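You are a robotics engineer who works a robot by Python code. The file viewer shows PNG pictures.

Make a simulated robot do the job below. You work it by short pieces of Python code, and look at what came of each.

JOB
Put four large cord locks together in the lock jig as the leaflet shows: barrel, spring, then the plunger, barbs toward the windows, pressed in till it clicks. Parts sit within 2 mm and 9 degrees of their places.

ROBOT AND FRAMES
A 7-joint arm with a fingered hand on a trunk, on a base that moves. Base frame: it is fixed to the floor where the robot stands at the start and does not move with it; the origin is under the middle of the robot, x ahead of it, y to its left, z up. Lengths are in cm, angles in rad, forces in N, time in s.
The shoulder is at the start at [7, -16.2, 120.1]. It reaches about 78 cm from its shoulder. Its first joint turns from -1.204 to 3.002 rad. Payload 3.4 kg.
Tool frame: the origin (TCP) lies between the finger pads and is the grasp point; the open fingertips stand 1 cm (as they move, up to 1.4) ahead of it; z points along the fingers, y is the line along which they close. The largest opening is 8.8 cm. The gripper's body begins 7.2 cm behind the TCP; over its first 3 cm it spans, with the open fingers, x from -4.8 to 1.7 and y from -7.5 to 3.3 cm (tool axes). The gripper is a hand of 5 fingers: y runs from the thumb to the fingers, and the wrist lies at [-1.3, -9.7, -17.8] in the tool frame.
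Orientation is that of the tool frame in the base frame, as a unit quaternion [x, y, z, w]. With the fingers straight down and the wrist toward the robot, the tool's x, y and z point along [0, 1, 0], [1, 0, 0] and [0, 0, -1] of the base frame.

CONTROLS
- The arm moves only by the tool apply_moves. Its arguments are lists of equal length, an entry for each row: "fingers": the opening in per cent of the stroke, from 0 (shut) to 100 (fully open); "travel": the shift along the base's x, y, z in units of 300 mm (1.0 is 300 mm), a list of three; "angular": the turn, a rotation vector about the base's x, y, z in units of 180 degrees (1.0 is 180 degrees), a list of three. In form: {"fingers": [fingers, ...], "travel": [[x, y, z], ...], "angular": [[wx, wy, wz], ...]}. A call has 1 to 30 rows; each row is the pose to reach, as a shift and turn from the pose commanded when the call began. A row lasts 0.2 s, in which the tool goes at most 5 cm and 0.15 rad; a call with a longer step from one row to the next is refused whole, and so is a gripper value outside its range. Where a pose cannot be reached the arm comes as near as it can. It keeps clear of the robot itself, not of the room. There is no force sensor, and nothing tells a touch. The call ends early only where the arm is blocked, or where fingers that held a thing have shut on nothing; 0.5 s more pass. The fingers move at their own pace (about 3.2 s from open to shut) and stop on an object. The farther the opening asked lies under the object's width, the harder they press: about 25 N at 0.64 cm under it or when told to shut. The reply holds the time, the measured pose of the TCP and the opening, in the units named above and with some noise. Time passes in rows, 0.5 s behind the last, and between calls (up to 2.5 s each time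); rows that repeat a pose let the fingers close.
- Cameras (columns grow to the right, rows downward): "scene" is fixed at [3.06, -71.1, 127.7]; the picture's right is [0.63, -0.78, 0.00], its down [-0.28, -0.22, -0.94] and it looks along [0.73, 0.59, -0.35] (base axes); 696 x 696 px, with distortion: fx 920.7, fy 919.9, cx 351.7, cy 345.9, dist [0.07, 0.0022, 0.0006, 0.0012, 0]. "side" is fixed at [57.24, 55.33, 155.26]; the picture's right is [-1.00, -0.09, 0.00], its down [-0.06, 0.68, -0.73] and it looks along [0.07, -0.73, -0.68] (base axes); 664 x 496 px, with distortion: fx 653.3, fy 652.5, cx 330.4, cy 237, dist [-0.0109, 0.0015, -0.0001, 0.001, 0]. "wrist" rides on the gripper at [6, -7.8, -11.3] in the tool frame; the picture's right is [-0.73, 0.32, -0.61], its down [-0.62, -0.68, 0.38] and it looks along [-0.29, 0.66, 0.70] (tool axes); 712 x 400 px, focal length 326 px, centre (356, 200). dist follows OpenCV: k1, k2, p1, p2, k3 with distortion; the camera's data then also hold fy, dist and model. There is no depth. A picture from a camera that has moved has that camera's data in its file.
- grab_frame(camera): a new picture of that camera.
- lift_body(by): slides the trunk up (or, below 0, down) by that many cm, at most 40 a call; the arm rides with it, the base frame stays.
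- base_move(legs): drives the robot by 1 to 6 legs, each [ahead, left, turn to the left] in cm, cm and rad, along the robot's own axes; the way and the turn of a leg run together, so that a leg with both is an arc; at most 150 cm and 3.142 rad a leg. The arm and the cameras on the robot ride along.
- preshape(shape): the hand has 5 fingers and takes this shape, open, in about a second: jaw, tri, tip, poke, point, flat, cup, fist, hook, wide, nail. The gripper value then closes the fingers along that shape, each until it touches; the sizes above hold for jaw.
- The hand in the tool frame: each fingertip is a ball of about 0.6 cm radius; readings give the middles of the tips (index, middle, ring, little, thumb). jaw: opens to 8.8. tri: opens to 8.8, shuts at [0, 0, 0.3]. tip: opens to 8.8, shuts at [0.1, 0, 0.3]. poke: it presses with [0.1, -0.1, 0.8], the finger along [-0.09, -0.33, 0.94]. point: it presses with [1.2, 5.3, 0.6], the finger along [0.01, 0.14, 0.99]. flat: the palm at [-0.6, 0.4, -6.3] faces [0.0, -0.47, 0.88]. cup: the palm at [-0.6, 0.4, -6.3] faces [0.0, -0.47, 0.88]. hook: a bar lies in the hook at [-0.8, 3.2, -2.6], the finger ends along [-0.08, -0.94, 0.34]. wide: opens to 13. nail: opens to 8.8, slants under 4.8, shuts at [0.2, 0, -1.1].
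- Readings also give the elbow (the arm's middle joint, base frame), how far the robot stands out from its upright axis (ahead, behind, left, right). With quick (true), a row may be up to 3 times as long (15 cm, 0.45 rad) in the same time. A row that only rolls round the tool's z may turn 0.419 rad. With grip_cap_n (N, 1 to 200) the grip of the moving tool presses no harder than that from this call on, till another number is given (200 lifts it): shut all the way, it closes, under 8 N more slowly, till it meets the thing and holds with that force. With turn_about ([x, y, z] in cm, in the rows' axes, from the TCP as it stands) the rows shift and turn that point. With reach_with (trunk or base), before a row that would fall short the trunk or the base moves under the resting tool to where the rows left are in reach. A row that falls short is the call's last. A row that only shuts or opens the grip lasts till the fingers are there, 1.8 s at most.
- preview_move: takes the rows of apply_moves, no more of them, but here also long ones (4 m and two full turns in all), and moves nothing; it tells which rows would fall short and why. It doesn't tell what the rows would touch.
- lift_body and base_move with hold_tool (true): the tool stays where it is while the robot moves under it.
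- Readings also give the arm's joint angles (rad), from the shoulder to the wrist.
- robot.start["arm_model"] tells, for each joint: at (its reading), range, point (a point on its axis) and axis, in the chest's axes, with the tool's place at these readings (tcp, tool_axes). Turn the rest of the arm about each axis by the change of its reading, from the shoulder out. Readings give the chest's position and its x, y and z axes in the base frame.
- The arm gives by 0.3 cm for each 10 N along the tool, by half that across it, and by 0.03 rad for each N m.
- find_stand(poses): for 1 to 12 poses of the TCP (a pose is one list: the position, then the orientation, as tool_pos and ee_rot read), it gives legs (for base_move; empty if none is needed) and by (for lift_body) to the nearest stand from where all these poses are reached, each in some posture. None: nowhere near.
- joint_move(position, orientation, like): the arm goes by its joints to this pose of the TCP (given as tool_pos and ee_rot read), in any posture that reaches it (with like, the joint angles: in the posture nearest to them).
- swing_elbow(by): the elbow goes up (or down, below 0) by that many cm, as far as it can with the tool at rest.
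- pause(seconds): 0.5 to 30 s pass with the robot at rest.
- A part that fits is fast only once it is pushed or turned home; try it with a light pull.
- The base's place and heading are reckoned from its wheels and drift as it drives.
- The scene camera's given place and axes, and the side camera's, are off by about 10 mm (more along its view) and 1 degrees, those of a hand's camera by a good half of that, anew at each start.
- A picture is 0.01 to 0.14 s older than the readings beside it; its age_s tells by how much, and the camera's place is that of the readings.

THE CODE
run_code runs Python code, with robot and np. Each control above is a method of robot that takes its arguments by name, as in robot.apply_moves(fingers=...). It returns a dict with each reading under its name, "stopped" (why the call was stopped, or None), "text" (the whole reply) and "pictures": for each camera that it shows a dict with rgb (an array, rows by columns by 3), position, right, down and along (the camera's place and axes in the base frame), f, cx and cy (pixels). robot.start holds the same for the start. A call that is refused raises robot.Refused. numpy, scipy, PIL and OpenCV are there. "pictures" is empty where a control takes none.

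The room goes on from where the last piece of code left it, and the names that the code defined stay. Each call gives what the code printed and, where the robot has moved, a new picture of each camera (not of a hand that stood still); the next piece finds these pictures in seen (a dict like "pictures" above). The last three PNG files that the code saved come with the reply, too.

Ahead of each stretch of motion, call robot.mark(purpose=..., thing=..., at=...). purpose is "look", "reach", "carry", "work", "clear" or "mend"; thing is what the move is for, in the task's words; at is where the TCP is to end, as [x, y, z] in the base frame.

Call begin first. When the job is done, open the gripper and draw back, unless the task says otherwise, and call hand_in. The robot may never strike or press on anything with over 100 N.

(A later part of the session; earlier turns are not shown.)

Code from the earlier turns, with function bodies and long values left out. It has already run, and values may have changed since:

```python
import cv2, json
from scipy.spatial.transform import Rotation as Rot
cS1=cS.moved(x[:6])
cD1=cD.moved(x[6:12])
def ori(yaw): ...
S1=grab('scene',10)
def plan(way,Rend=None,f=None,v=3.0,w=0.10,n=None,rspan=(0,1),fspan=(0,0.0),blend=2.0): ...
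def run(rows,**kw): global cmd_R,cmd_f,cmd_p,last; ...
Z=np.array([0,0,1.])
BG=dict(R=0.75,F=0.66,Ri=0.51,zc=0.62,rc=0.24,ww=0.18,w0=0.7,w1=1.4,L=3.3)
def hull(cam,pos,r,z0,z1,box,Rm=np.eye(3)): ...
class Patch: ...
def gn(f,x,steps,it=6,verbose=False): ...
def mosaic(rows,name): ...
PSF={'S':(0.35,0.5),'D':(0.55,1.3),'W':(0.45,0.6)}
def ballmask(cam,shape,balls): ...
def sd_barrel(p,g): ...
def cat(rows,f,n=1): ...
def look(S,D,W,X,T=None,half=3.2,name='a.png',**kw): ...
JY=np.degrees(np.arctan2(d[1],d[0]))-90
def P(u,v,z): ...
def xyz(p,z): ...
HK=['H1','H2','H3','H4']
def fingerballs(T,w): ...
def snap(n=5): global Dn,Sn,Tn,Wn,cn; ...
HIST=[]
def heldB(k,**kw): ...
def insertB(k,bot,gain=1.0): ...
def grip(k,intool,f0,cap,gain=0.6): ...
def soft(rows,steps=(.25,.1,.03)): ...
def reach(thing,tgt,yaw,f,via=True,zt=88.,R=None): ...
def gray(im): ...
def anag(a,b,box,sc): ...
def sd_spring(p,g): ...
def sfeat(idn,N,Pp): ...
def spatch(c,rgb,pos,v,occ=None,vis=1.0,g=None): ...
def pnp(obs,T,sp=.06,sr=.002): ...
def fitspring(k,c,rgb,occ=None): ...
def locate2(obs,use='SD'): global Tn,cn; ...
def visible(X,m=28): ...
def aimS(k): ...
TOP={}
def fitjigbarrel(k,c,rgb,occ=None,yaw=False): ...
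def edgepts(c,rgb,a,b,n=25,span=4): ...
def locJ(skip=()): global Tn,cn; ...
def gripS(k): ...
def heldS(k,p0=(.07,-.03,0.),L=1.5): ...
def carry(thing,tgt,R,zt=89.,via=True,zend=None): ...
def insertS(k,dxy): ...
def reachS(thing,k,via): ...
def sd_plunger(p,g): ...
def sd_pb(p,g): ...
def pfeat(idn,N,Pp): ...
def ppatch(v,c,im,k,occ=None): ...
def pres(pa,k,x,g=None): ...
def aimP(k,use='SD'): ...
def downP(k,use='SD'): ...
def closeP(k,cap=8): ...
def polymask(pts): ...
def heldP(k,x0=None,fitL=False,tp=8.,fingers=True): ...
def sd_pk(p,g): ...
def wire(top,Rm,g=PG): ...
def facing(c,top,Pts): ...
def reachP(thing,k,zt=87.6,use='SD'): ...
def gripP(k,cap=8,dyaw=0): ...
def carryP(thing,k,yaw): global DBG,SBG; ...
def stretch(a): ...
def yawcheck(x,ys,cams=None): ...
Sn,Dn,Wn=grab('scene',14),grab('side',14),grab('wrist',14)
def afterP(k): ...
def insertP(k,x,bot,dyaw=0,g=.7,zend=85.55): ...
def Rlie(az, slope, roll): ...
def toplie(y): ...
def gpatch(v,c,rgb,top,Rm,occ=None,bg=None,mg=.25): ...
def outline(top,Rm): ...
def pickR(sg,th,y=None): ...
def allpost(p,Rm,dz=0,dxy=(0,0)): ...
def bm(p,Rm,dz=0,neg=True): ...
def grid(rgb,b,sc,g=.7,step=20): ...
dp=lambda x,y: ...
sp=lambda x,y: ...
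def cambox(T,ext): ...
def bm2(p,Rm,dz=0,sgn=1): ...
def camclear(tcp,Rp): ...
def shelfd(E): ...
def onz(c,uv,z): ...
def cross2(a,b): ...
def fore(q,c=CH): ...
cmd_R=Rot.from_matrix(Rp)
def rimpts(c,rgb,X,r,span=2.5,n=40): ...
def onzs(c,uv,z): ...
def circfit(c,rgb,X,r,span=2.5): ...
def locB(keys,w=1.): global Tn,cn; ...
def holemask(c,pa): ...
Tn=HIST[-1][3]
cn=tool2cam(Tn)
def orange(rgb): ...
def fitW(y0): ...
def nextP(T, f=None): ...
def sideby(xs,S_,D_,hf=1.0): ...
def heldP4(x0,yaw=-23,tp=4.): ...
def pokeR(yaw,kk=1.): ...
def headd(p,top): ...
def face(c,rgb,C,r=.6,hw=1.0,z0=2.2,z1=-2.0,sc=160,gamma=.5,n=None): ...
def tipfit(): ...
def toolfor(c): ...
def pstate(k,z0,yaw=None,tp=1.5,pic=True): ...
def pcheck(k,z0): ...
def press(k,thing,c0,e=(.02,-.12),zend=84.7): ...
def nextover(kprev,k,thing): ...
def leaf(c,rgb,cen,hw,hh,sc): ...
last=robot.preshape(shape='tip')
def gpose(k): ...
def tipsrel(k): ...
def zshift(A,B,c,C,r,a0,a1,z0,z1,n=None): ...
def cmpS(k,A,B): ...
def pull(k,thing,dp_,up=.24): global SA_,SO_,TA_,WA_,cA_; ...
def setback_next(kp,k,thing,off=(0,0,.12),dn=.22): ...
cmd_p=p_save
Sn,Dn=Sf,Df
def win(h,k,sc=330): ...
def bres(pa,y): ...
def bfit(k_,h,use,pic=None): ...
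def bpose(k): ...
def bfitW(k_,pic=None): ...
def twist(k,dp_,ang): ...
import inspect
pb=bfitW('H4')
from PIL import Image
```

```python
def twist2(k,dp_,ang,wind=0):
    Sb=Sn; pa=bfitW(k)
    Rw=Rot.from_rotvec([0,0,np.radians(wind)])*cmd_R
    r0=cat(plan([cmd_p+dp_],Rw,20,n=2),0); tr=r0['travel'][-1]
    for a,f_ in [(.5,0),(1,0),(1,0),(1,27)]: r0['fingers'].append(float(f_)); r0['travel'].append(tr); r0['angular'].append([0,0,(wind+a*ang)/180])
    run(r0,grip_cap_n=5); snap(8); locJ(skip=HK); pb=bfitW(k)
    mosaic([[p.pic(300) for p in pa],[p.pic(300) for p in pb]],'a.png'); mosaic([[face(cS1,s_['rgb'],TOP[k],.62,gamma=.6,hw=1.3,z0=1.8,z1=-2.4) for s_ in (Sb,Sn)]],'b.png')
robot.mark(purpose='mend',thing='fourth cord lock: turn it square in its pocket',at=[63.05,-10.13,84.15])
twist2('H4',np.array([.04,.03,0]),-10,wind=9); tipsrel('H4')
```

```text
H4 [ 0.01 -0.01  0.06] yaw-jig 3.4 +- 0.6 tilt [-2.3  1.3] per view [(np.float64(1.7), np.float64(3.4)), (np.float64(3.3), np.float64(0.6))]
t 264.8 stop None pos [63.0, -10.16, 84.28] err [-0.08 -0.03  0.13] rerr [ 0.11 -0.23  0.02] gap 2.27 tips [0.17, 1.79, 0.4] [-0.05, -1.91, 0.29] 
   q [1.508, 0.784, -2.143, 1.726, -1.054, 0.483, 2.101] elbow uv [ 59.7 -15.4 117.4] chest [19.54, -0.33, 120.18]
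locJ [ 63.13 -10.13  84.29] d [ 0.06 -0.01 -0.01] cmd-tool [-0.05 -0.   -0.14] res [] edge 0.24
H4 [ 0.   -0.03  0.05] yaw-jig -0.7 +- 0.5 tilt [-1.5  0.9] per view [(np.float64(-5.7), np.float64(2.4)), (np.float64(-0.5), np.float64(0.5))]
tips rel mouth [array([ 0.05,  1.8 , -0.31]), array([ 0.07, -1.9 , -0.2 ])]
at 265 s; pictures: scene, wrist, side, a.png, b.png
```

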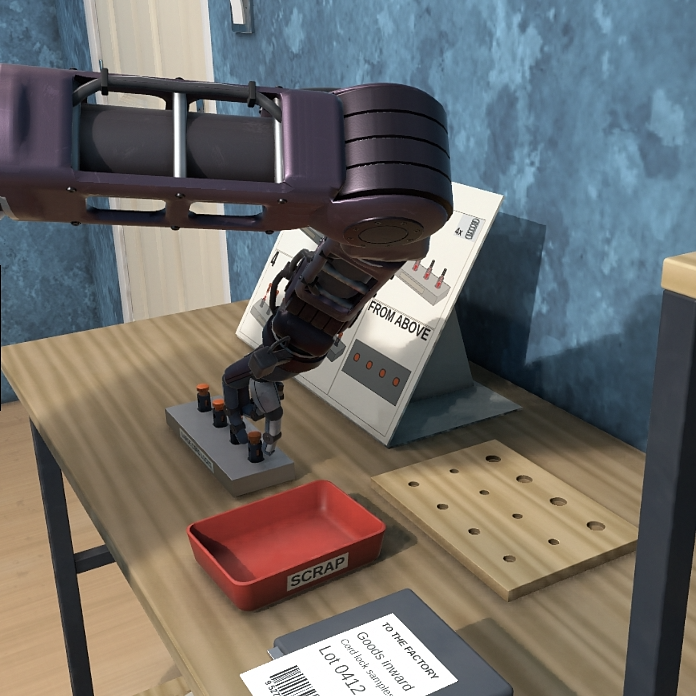

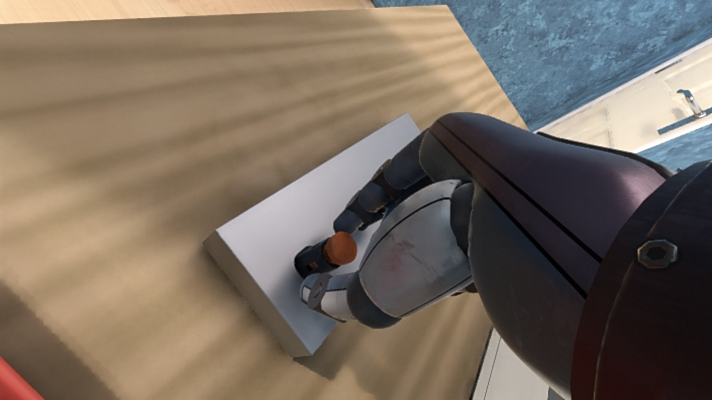

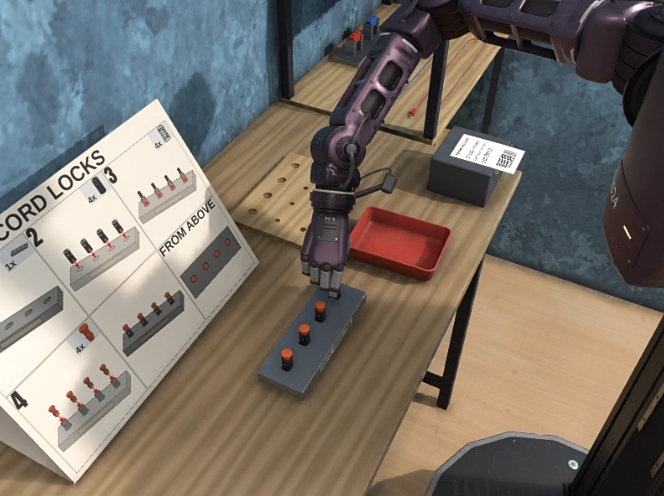

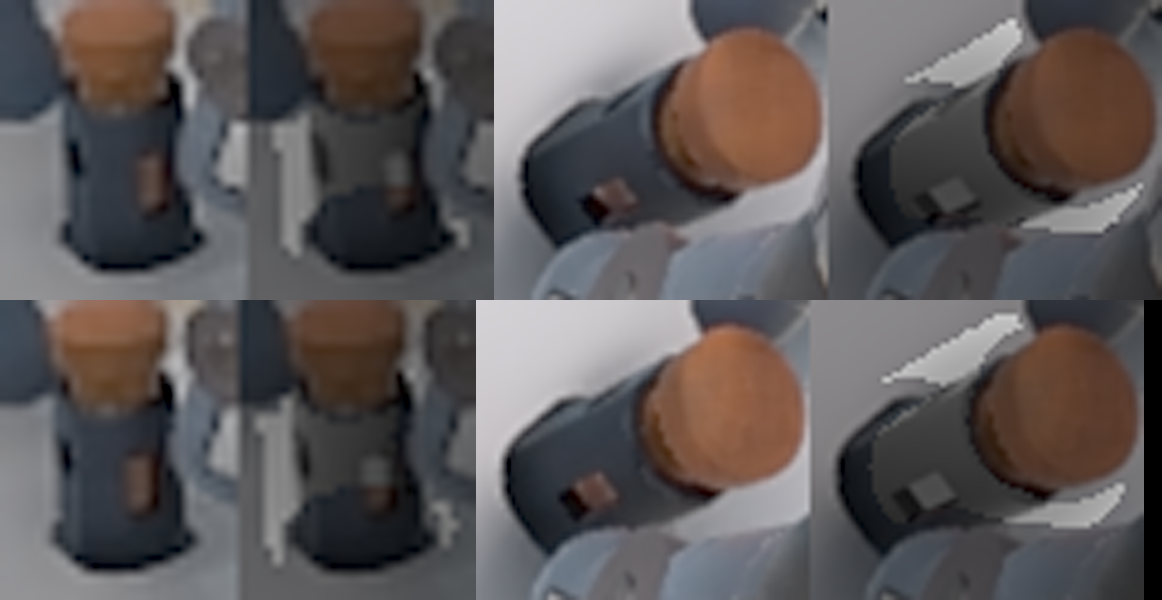

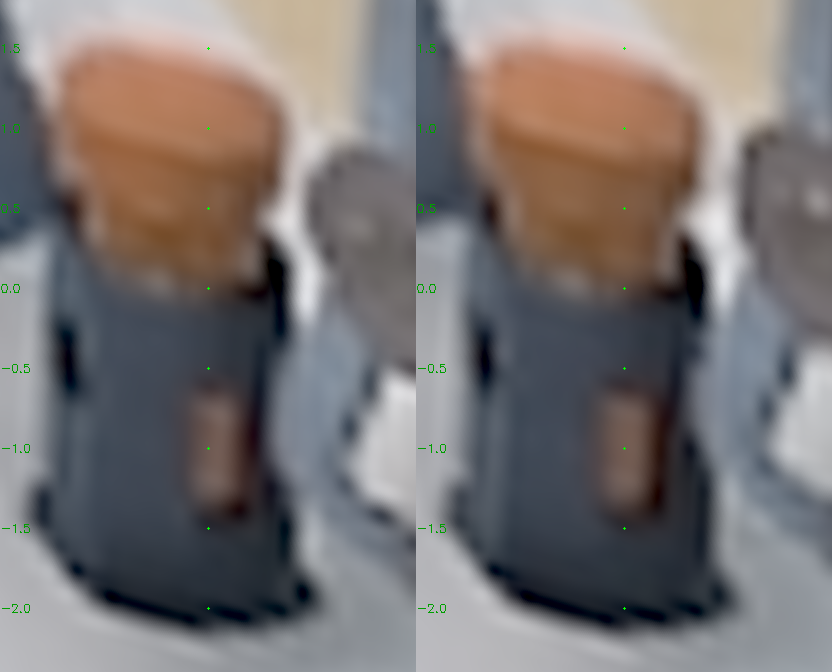

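```python
RW=ori(98)
def hop(k):
    tg=bpose(k)+[-.03,-.05,.25]
    robot.mark(purpose='mend',thing='cord lock turned by the pull check: turn it square in its pocket',at=[float(a) for a in bpose(k)])
    rows=plan([xyz(cmd_p,87.4),xyz(tg,87.4),tg],RW,27,v=1.6,blend=1.2,rspan=(.25,.7))
    pv=robot.preview_move(**rows)['text']; print(pv[:60])
    assert pv.startswith('every row')
    run(rows,grip_cap_n=5); snap(8); locJ(skip=HK); tipsrel(k)
    look(Sn,Dn,Wn,TOP[k],Tn,half=2.6,name='a.png'); bfitW(k)
hop('H3'); bfit('H4',HIST[-1],'W');
```

```text
every row is in reach
fingertips at the last pose, as now be
t 267.0 stop None pos [64.73, -5.61, 84.33] err [-0.08  0.09 -0.07] rerr [ 0.1   0.24 -0.2 ] gap 2.28 tips [0.17, 1.79, 0.4] [-0.05, -1.91, 0.29] 
   q [1.45, 0.627, -2.035, 1.562, -0.967, 0.649, 1.934] elbow uv [ 60.9 -10.6 115.5] chest [19.55, -0.31, 120.18]
locJ [64.78 -5.75 84.31] d [ 0.04 -0.11 -0.01] cmd-tool [0.02 0.05 0.09] res [] edge 0.21
tips rel mouth [array([-0.43,  1.67, -0.27]), array([ 0.29, -1.96, -0.17])]
H3 [-0.08 -0.07  0.02] yaw-jig -2.9 +- 0.8 tilt [-1.6  0.2] per view [(np.float64(5.9), np.float64(2.1)), (np.float64(-0.1), np.float64(0.7))]
H4 267.0 W [-0.04  0.08 -0.04] yaw-jig -1.7 +- 1.5 tilt [ 0.2 -0.4] 0.45
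at 267 s; pictures: scene, wrist, side, a.png
```

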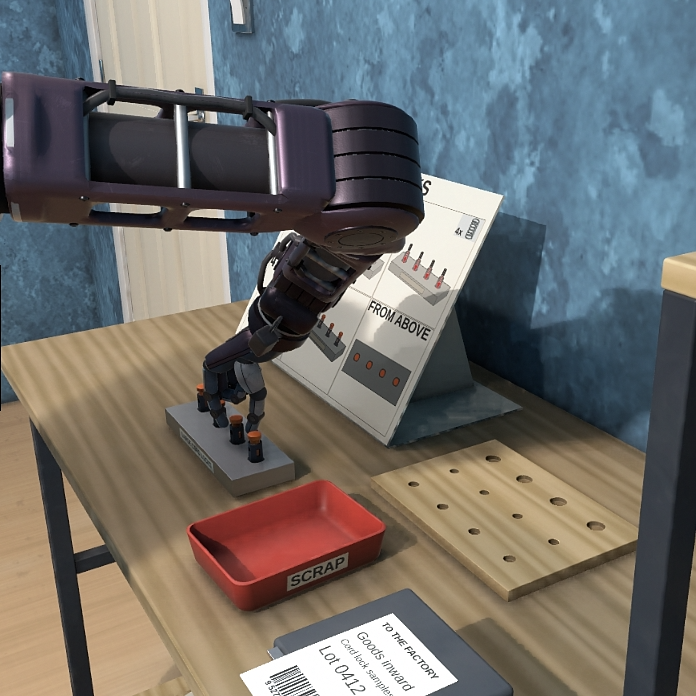

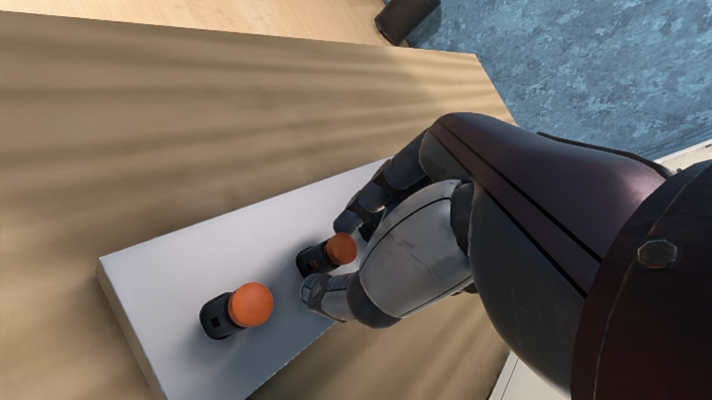

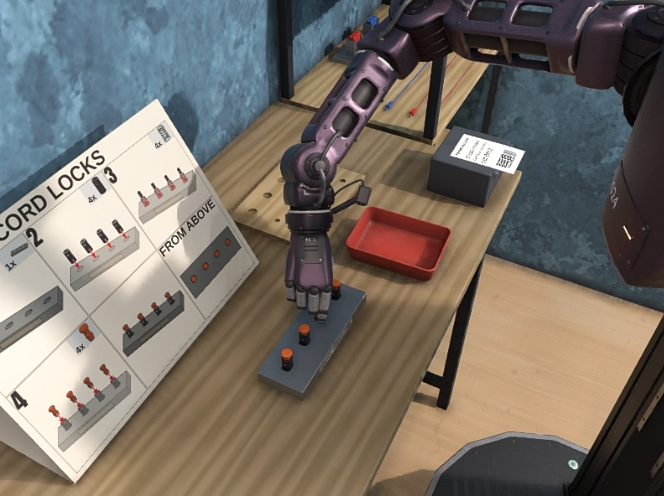

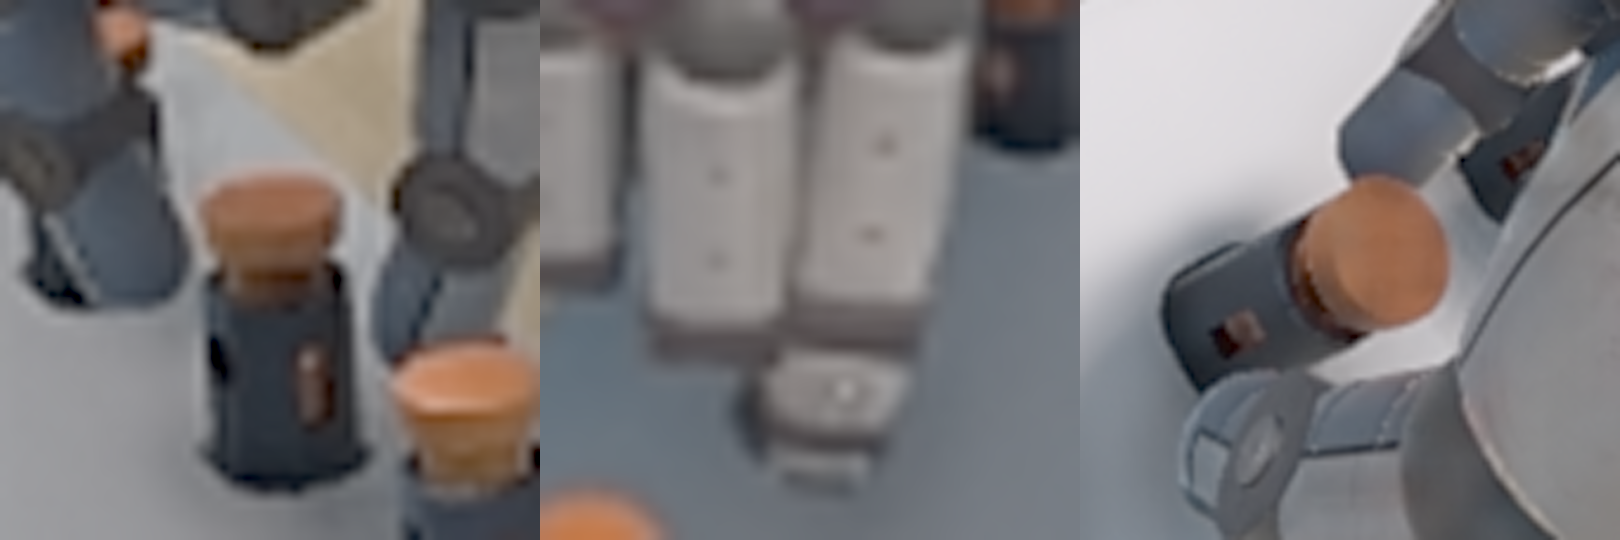

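```python
snap(16); locJ(skip=HK); ps=bfitW('H3'); mosaic([[p.pic(400) for p in ps]],'a.png')
print(BG)
mosaic([[face(cn,Wn['rgb'],TOP[k],.62,gamma=.5) for k in ('H3','H4')]+[face(cS1,Sn['rgb'],TOP[k],.62,gamma=.5) for k in ('H3','H4')]],'b.png')
```

```text
locJ [64.78 -5.75 84.31] d [ 0.04 -0.11 -0.01] cmd-tool [0.03 0.05 0.09] res [] edge 0.22
H3 [-0.06 -0.05  0.01] yaw-jig -3.9 +- 0.8 tilt [-1.4  0.1] per view [(np.float64(6.2), np.float64(2.1)), (np.float64(-6.4), np.float64(0.9))]
{'R': np.float64(0.7317219787799046), 'F': np.float64(0.6808988885690659), 'Ri': np.float64(0.5091867202812271), 'zc': np.float64(0.754516383480599), 'rc': np.float64(0.31756026837770207), 'ww': np.float64(0.1767669557959519), 'w0': np.float64(0.5989785284564065), 'w1': np.float64(1.4069482645252598), 'L': np.float64(3.166266167297246), 'ci': np.float64(0.045558285198516686), 'co': 0.04}
at 267 s; pictures: a.png, b.png
```

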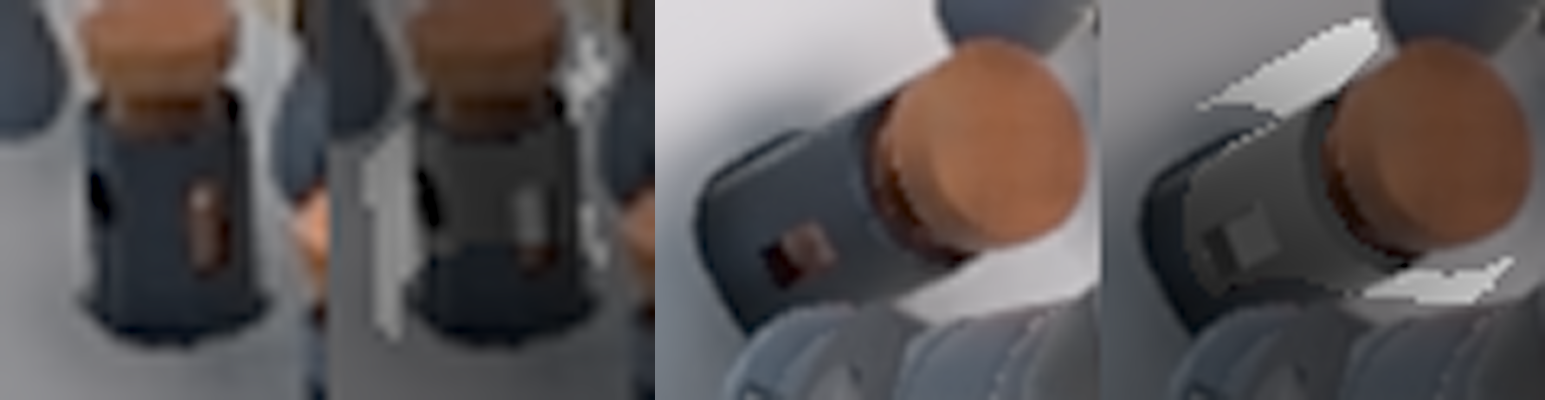

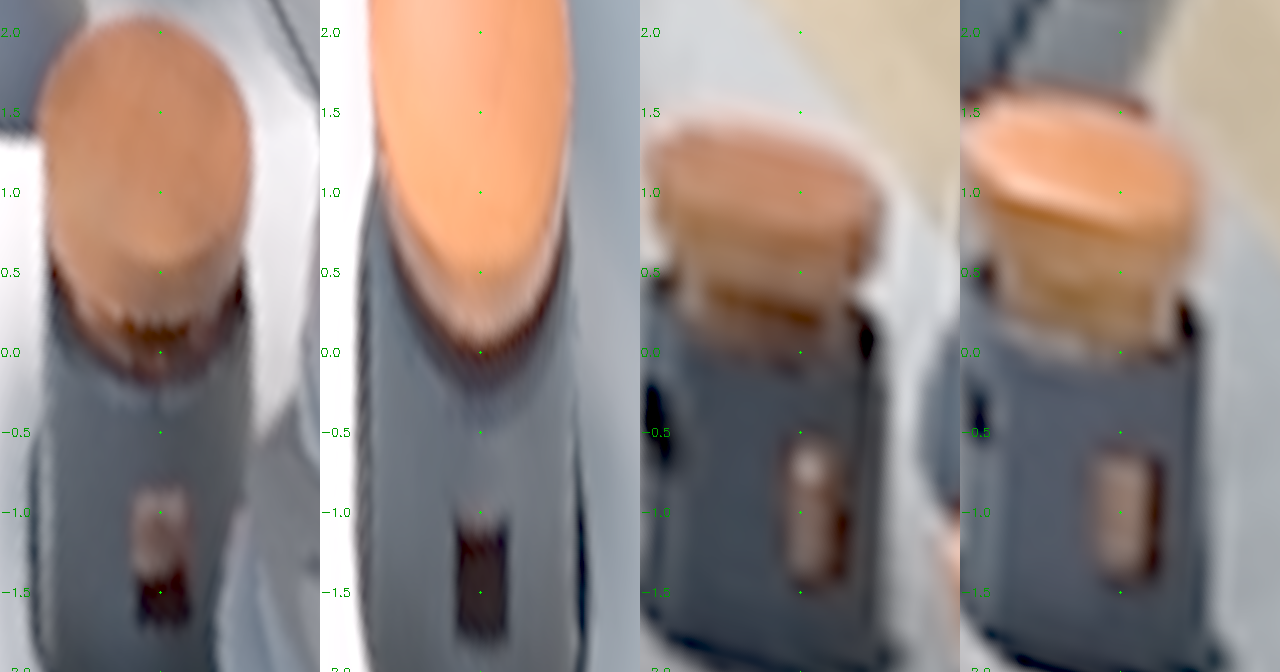

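```python
src=inspect.getsource(bfitW).replace("def bfitW(k_,pic=None):","def bfitW2(k_,y0=0):").replace("x=np.r_[TOP[k_],JY,0,0]","x=np.r_[TOP[k_],JY+y0,0,0]")
exec(src)
pics=[]
for y0 in (2,5,8): ps=bfitW2('H3',y0); pics.append([p.pic(260) for p in ps])
mosaic(pics,'a.png')
pstate('H4',85.02,pic=False);
```

```text
H3 [-0.08 -0.05  0.04] yaw-jig 4.8 +- 0.5 tilt [-3.   1.7] per view [(np.float64(6.3), np.float64(2.1)), (np.float64(4.6), np.float64(0.5))]
H3 [-0.1  -0.09  0.08] yaw-jig 5.1 +- 0.5 tilt [-2.8  1.5] per view [(np.float64(6.3), np.float64(2.1)), (np.float64(5.1), np.float64(0.5))]
H3 [-0.09 -0.07  0.06] yaw-jig 5.3 +- 0.5 tilt [-2.9  1.6] per view [(np.float64(6.1), np.float64(2.2)), (np.float64(5.6), np.float64(0.4))]
H4 top-mouth [-0.02 -0.02  0.9 ] z 85.09 tilt [ 2.1 -1.6] rms 1.51
at 267 s; pictures: a.png
```

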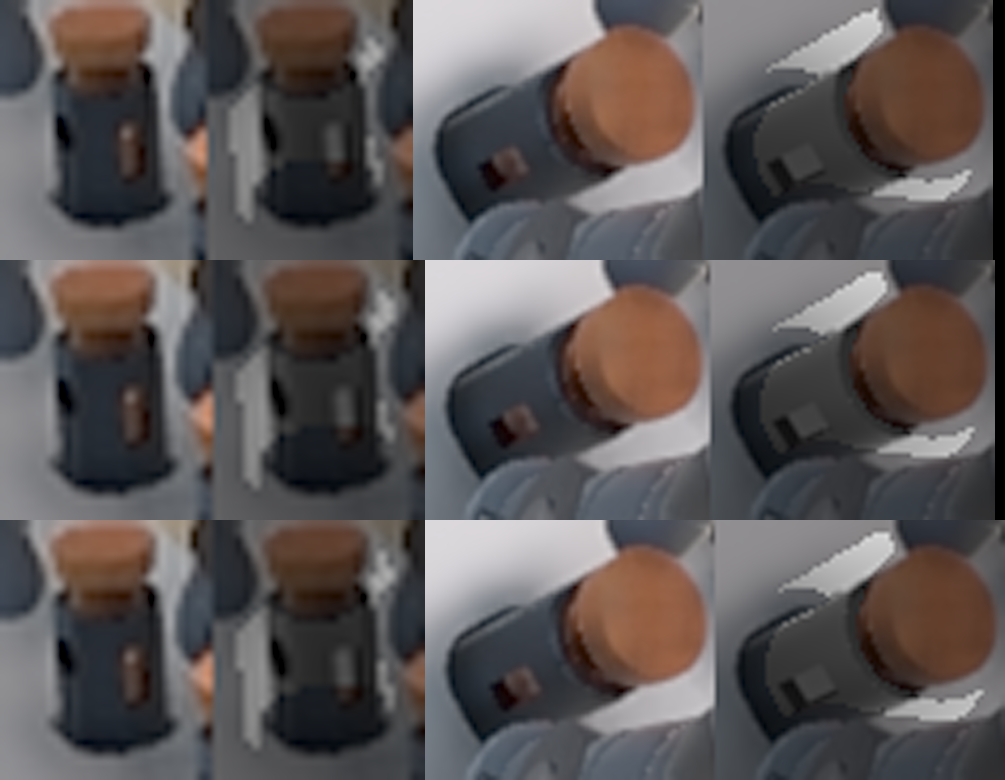

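```python
def twist3(k,dp_,ang):
    Sb=Sn; pa=bfitW2(k,4)
    r0=cat(plan([cmd_p+dp_],None,20,n=2),0); tr=r0['travel'][-1]
    for a,f_ in [(.5,0),(1,0),(1,0),(1,27)]: r0['fingers'].append(float(f_)); r0['travel'].append(tr); r0['angular'].append([0,0,(a*ang)/180])
    run(r0,grip_cap_n=5); snap(12); locJ(skip=HK); bfitW2(k,3); pb=bfitW2(k,0)
    mosaic([[p.pic(300) for p in pa],[p.pic(300) for p in pb]],'a.png'); mosaic([[face(cS1,s_['rgb'],TOP[k],.62,gamma=.6,hw=1.3,z0=1.8,z1=-2.4) for s_ in (Sb,Sn)]],'b.png')
twist3('H3',np.array([.03,.08,-.18]),-11); tipsrel('H3')
```

```text
H3 [-0.09 -0.09  0.06] yaw-jig 4.6 +- 0.5 tilt [-1.1  1.1] per view [(np.float64(6.2), np.float64(2.1)), (np.float64(3.7), np.float64(0.6))]
t 270.1 stop None pos [64.83, -5.65, 84.2] err [-0.01 -0.03 -0.02] rerr [0.13 0.46 0.36] gap 2.41 tips [0.0, 1.82, 0.28] [0.0, -1.92, 0.18] 
   q [1.506, 0.637, -2.136, 1.644, -1.035, 0.468, 2.171] elbow uv [ 60.8 -11.1 117. ] chest [19.55, -0.31, 120.18]
locJ [64.82 -5.66 84.23] d [ 0.01 -0.04 -0.  ] cmd-tool [ 0.02  0.04 -0.01] res [] edge 0.16
H3 [-0.02 -0.05  0.  ] yaw-jig 0.7 +- 0.7 tilt [-2.2  1.2] per view [(np.float64(-2.4), np.float64(3.5)), (np.float64(0.9), np.float64(0.6))]
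H3 [-0.03 -0.06  0.02] yaw-jig 0.8 +- 0.6 tilt [-2.3  1.2] per view [(np.float64(-3.0), np.float64(3.7)), (np.float64(0.8), np.float64(0.6))]
tips rel mouth [array([ 0.1 ,  1.83, -0.23]), array([-0.08, -1.9 , -0.13])]
at 270 s; pictures: scene, wrist, side, a.png, b.png
```

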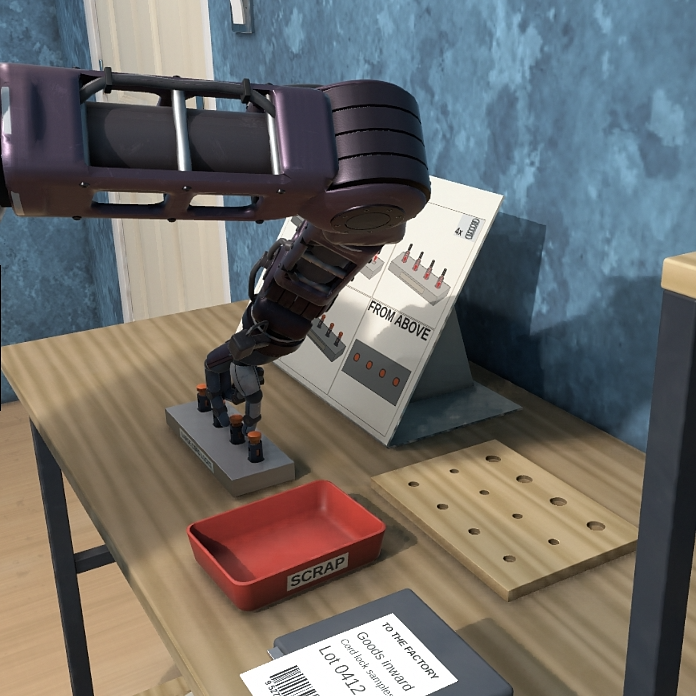

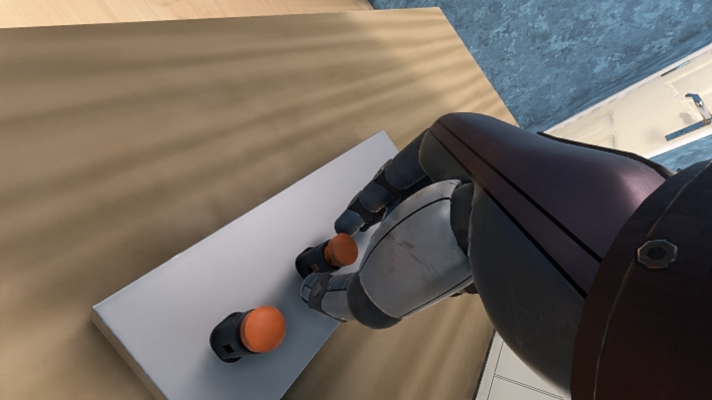

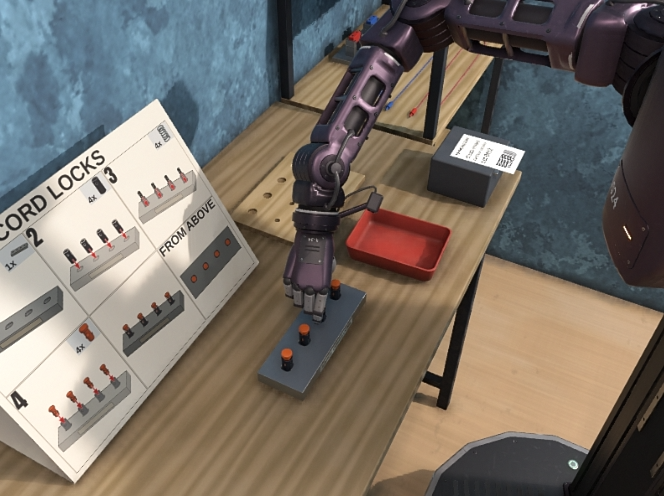

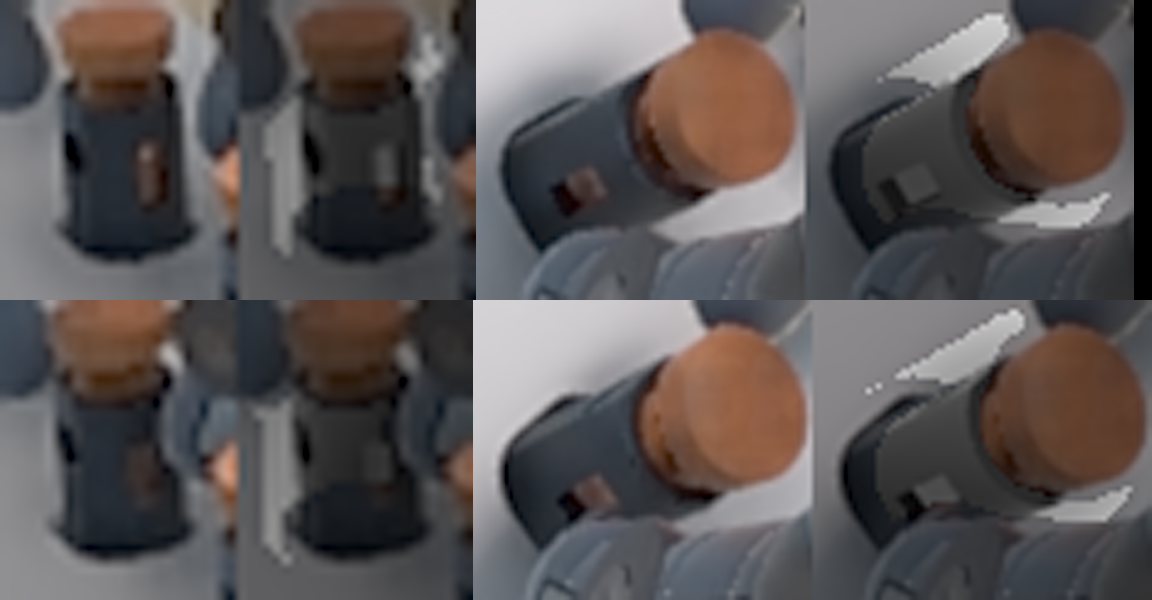

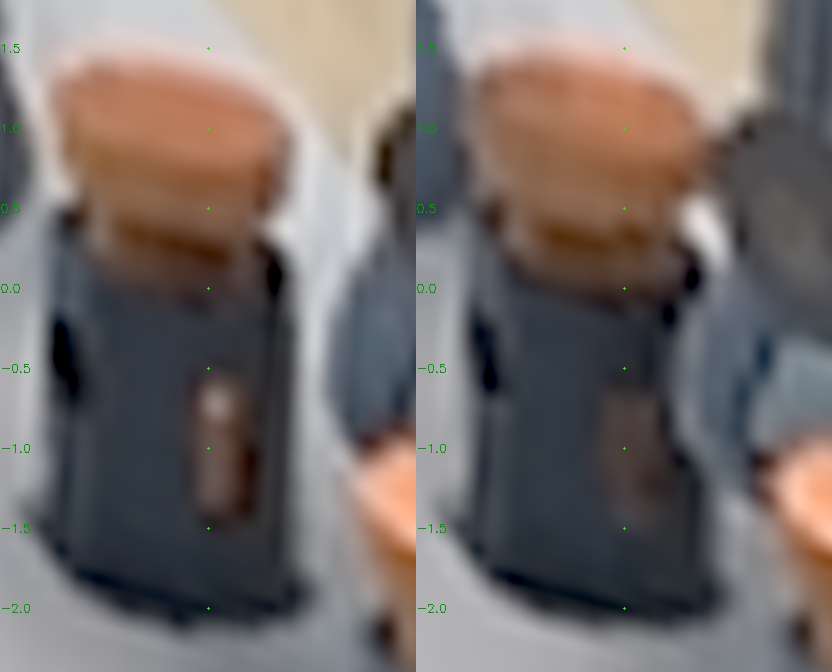

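```python
RW=ori(100)
hop('H2'); bfitW2('H2',5); bfit('H3',HIST[-1],'W'); pstate('H3',85.02,pic=False); pstate('H4',85.02,pic=False);
```

```text
every row is in reach
fingertips at the last pose, as now be
t 272.2 stop None pos [66.63, -1.26, 84.45] err [ 0.11 -0.02  0.05] rerr [-0.13  0.22 -0.02] gap 2.47 tips [0.0, 1.82, 0.28] [0.0, -1.92, 0.18] 
   q [1.431, 0.478, -2.0, 1.429, -0.937, 0.689, 1.936] elbow uv [ 61.1  -5.9 115.2] chest [19.57, -0.28, 120.18]
locJ [66.58 -1.25 84.43] d [-0.02  0.01 -0.01] cmd-tool [-0.06  0.01 -0.03] res [] edge 0.17
tips rel mouth [array([-0.25,  1.76, -0.04]), array([ 0.39, -1.92,  0.06])]
H2 [ 0.   -0.01 -0.01] yaw-jig -1.2 +- 1.0 tilt [-3.9  1.1] per view [(np.float64(4.3), np.float64(3.3)), (np.float64(-2.1), np.float64(1.0))]
H2 [-0.01 -0.01  0.  ] yaw-jig 4.6 +- 0.8 tilt [-4.   1.7] per view [(np.float64(5.8), np.float64(3.2)), (np.float64(4.8), np.float64(0.7))]
H3 272.2 W [-0.04 -0.05  0.01] yaw-jig 2.1 +- 1.2 tilt [-1.7  0.6] 0.62
H3 top-mouth [-0.06 -0.06  0.92] z 85.1 tilt [ 0.4 -3.2] rms 1.43
H4 top-mouth [-0.   -0.01  0.88] z 85.07 tilt [ 0.9 -2.4] rms 0.86
at 272 s; pictures: scene, wrist, side, a.png
```

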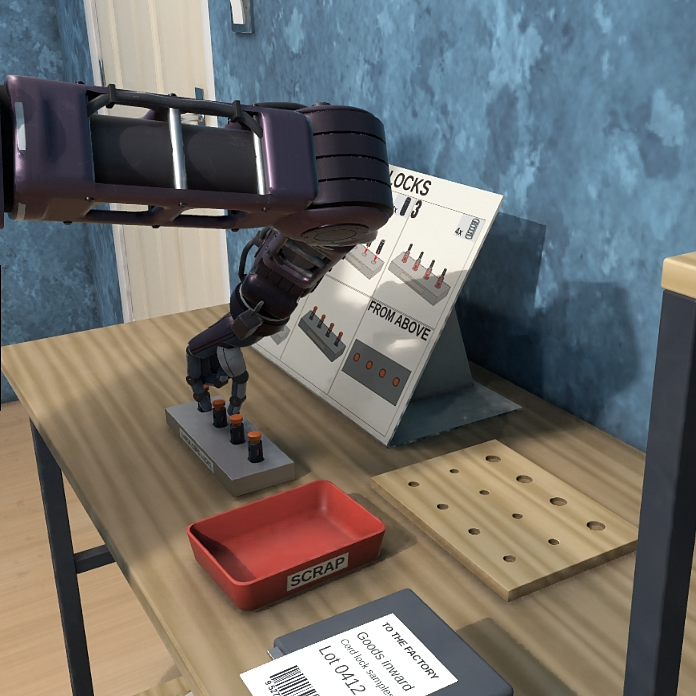

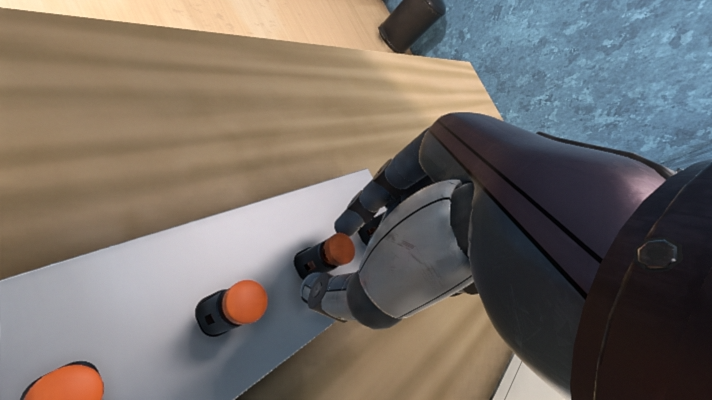

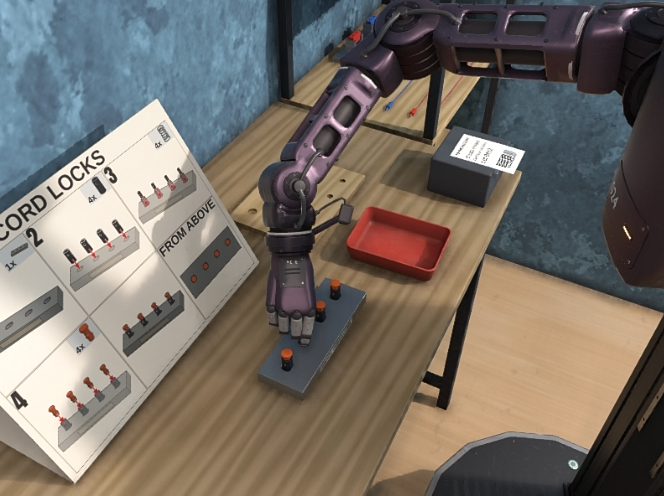

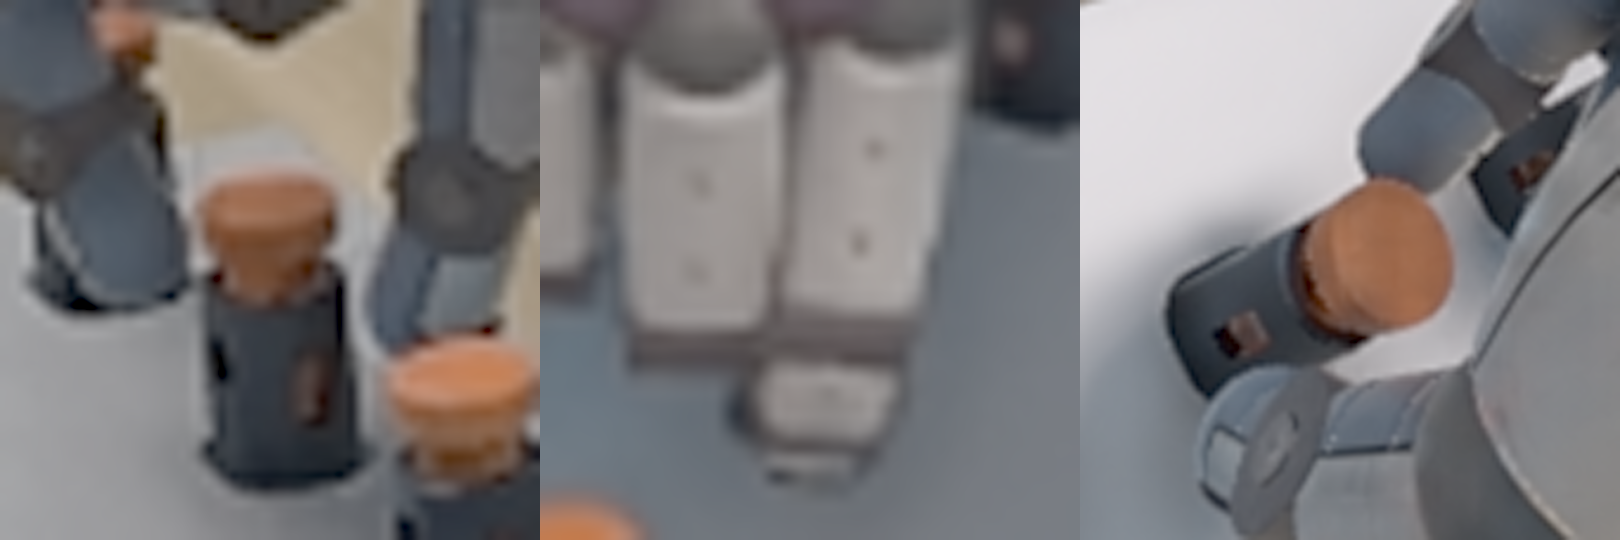

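```python
print(len(HIST),[ (i,h[5]['t']) for i,h in enumerate(HIST)][-30:])
keep=(Sn,Dn,Tn)
idx=[i for i,h in enumerate(HIST) if h[5]['t']>225]
rowsS=[]
for k in HK:
    rowsS.append([cv2.resize(face(cS1,HIST[i][0]['rgb'],TOP[k],0,gamma=.7,hw=.9,z0=1.5,z1=-2.4,sc=60,n=(lambda d:d/np.linalg.norm(d))(xyz(np.array(cS1.p if hasattr(cS1,'p') else HIST[i][0]['position'])-TOP[k],0))),None,fx=1,fy=1) for i in idx[-16:]])
mosaic(rowsS,'a.png'); print([HIST[i][5]['t'] for i in idx[-16:]])
```

```text
112 [(82, 214.9), (83, 217.3), (84, 218.4), (85, 219.4), (86, 222.8), (87, 224.7), (88, 228.1), (89, 231.7), (90, 233.5), (91, 234.4), (92, 237.3), (93, 238.8), (94, 239.6), (95, 242.6), (96, 244.3), (97, 245.2), (98, 245.6), (99, 248.8), (100, 250.5), (101, 251.2), (102, 252.0), (103, 256.1), (104, 258.5), (105, 261.5), (106, 261.5), (107, 264.8), (108, 267.0), (109, 267.0), (110, 270.1), (111, 272.2)]
[244.3, 245.2, 245.6, 248.8, 250.5, 251.2, 252.0, 256.1, 258.5, 261.5, 261.5, 264.8, 267.0, 267.0, 270.1, 272.2]
at 272 s; pictures: a.png
```

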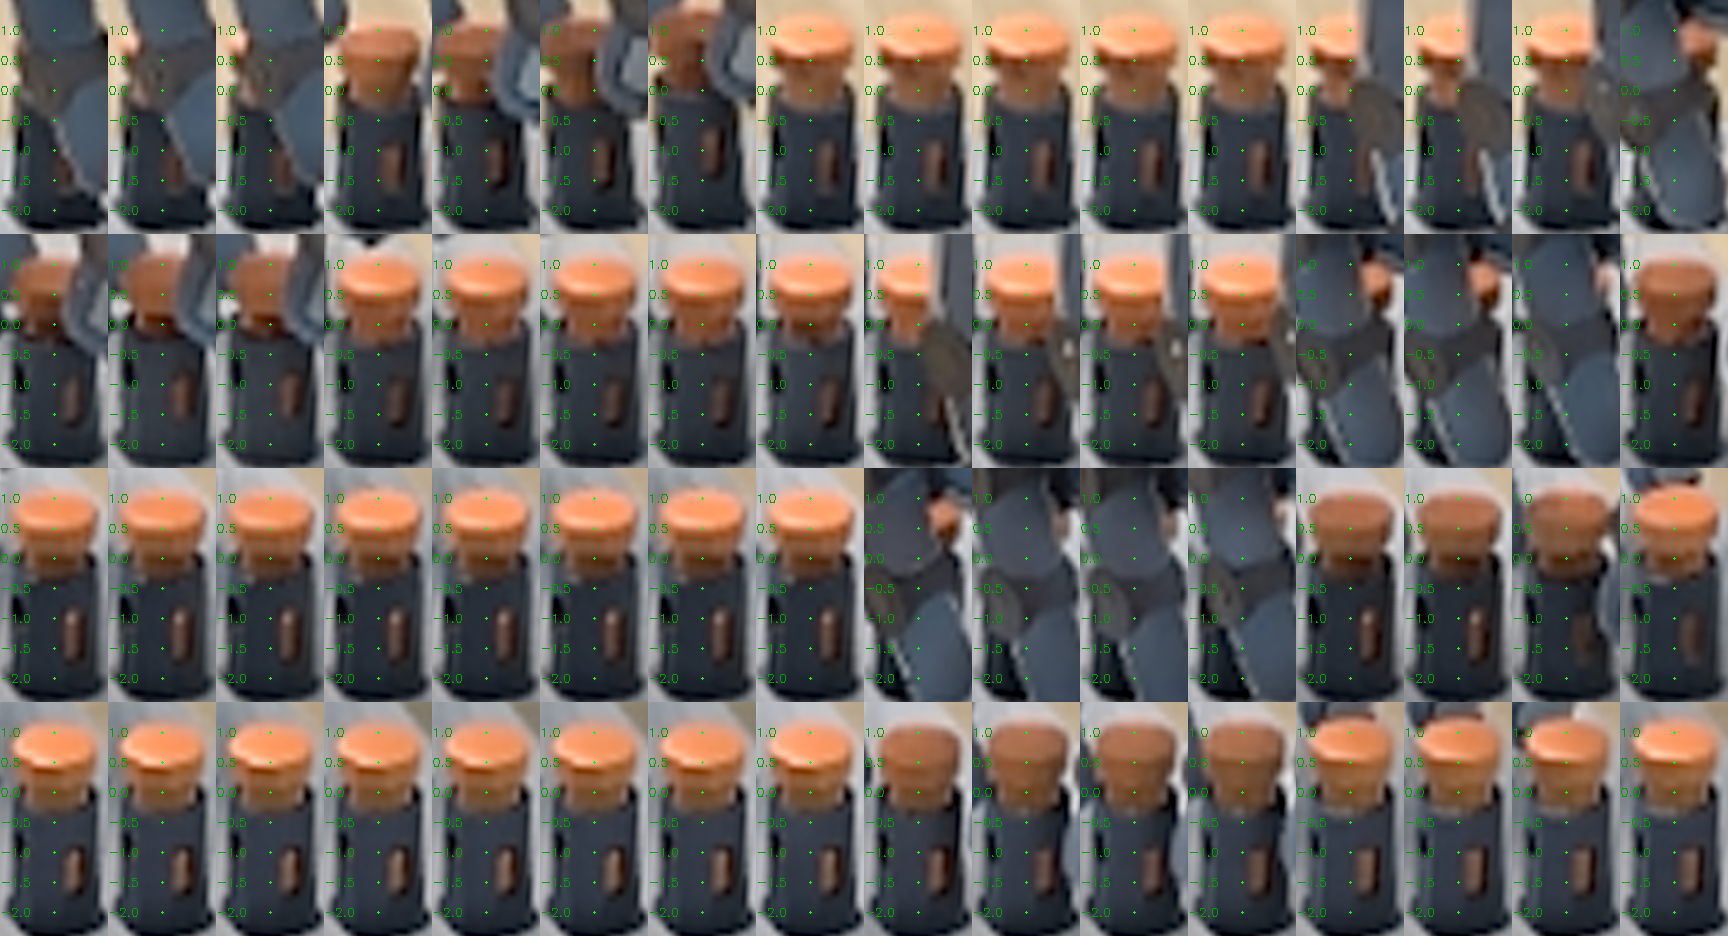

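```python
def fS(i,k,sc=130):
    d=xyz(np.array(HIST[i][0]['position'],float)+0*Z,0)
    pc=cS1.p if hasattr(cS1,'p') else cS1.C
    n=xyz(pc-TOP[k],0); n/=np.linalg.norm(n)
    return face(cS1,HIST[i][0]['rgb'],TOP[k],0,gamma=.55,hw=1.0,z0=1.5,z1=-2.5,sc=sc,n=n)
def fD(i,k,sc=130):
    pc=cD1.p if hasattr(cD1,'p') else cD1.C
    n=xyz(pc-TOP[k],0); n/=np.linalg.norm(n)
    return face(cD1,HIST[i][1]['rgb'],TOP[k],0,gamma=.55,hw=1.0,z0=1.9,z1=-3.0,sc=sc,n=n)
L=[(99,'H1'),(103,'H1'),(103,'H2'),(103,'H3'),(111,'H3'),(103,'H4'),(111,'H4')]
mosaic([[fS(*a,sc=120) for a in L]],'a.png')
L=[(91,'H1'),(103,'H1'),(103,'H2'),(103,'H3'),(111,'H3'),(103,'H4'),(111,'H4')]
mosaic([[fD(*a,sc=120) for a in L]],'b.png')
for i,k in L: bfit(k,HIST[i],'SD')
```

```text
H1 234.4 SD [ 0.   -0.03  0.04] yaw-jig -6.5 +- 1.6 tilt [-0.3 -0.4] 0.66
H1 256.1 SD [ 0.   -0.06  0.02] yaw-jig 4.1 +- 2.2 tilt [ 0.1 -0.3] 0.64
H2 256.1 SD [ 0.01 -0.01 -0.02] yaw-jig 3.5 +- 2.6 tilt [-0.2 -0.4] 0.65
H3 256.1 SD [-0.   -0.01 -0.  ] yaw-jig 6.7 +- 1.8 tilt [-0.2  0.1] 0.77
H3 272.2 SD [ 0.03 -0.01  0.01] yaw-jig -3.1 +- 2.9 tilt [-0.  -0.1] 1.14
H4 256.1 SD [ 0.01 -0.01 -0.01] yaw-jig 4.9 +- 1.8 tilt [-0.2 -0.4] 0.65
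H4 272.2 SD [ 0.03 -0.    0.01] yaw-jig -0.3 +- 1.9 tilt [-0.1 -0.2] 0.67
at 272 s; pictures: a.png, b.png
```

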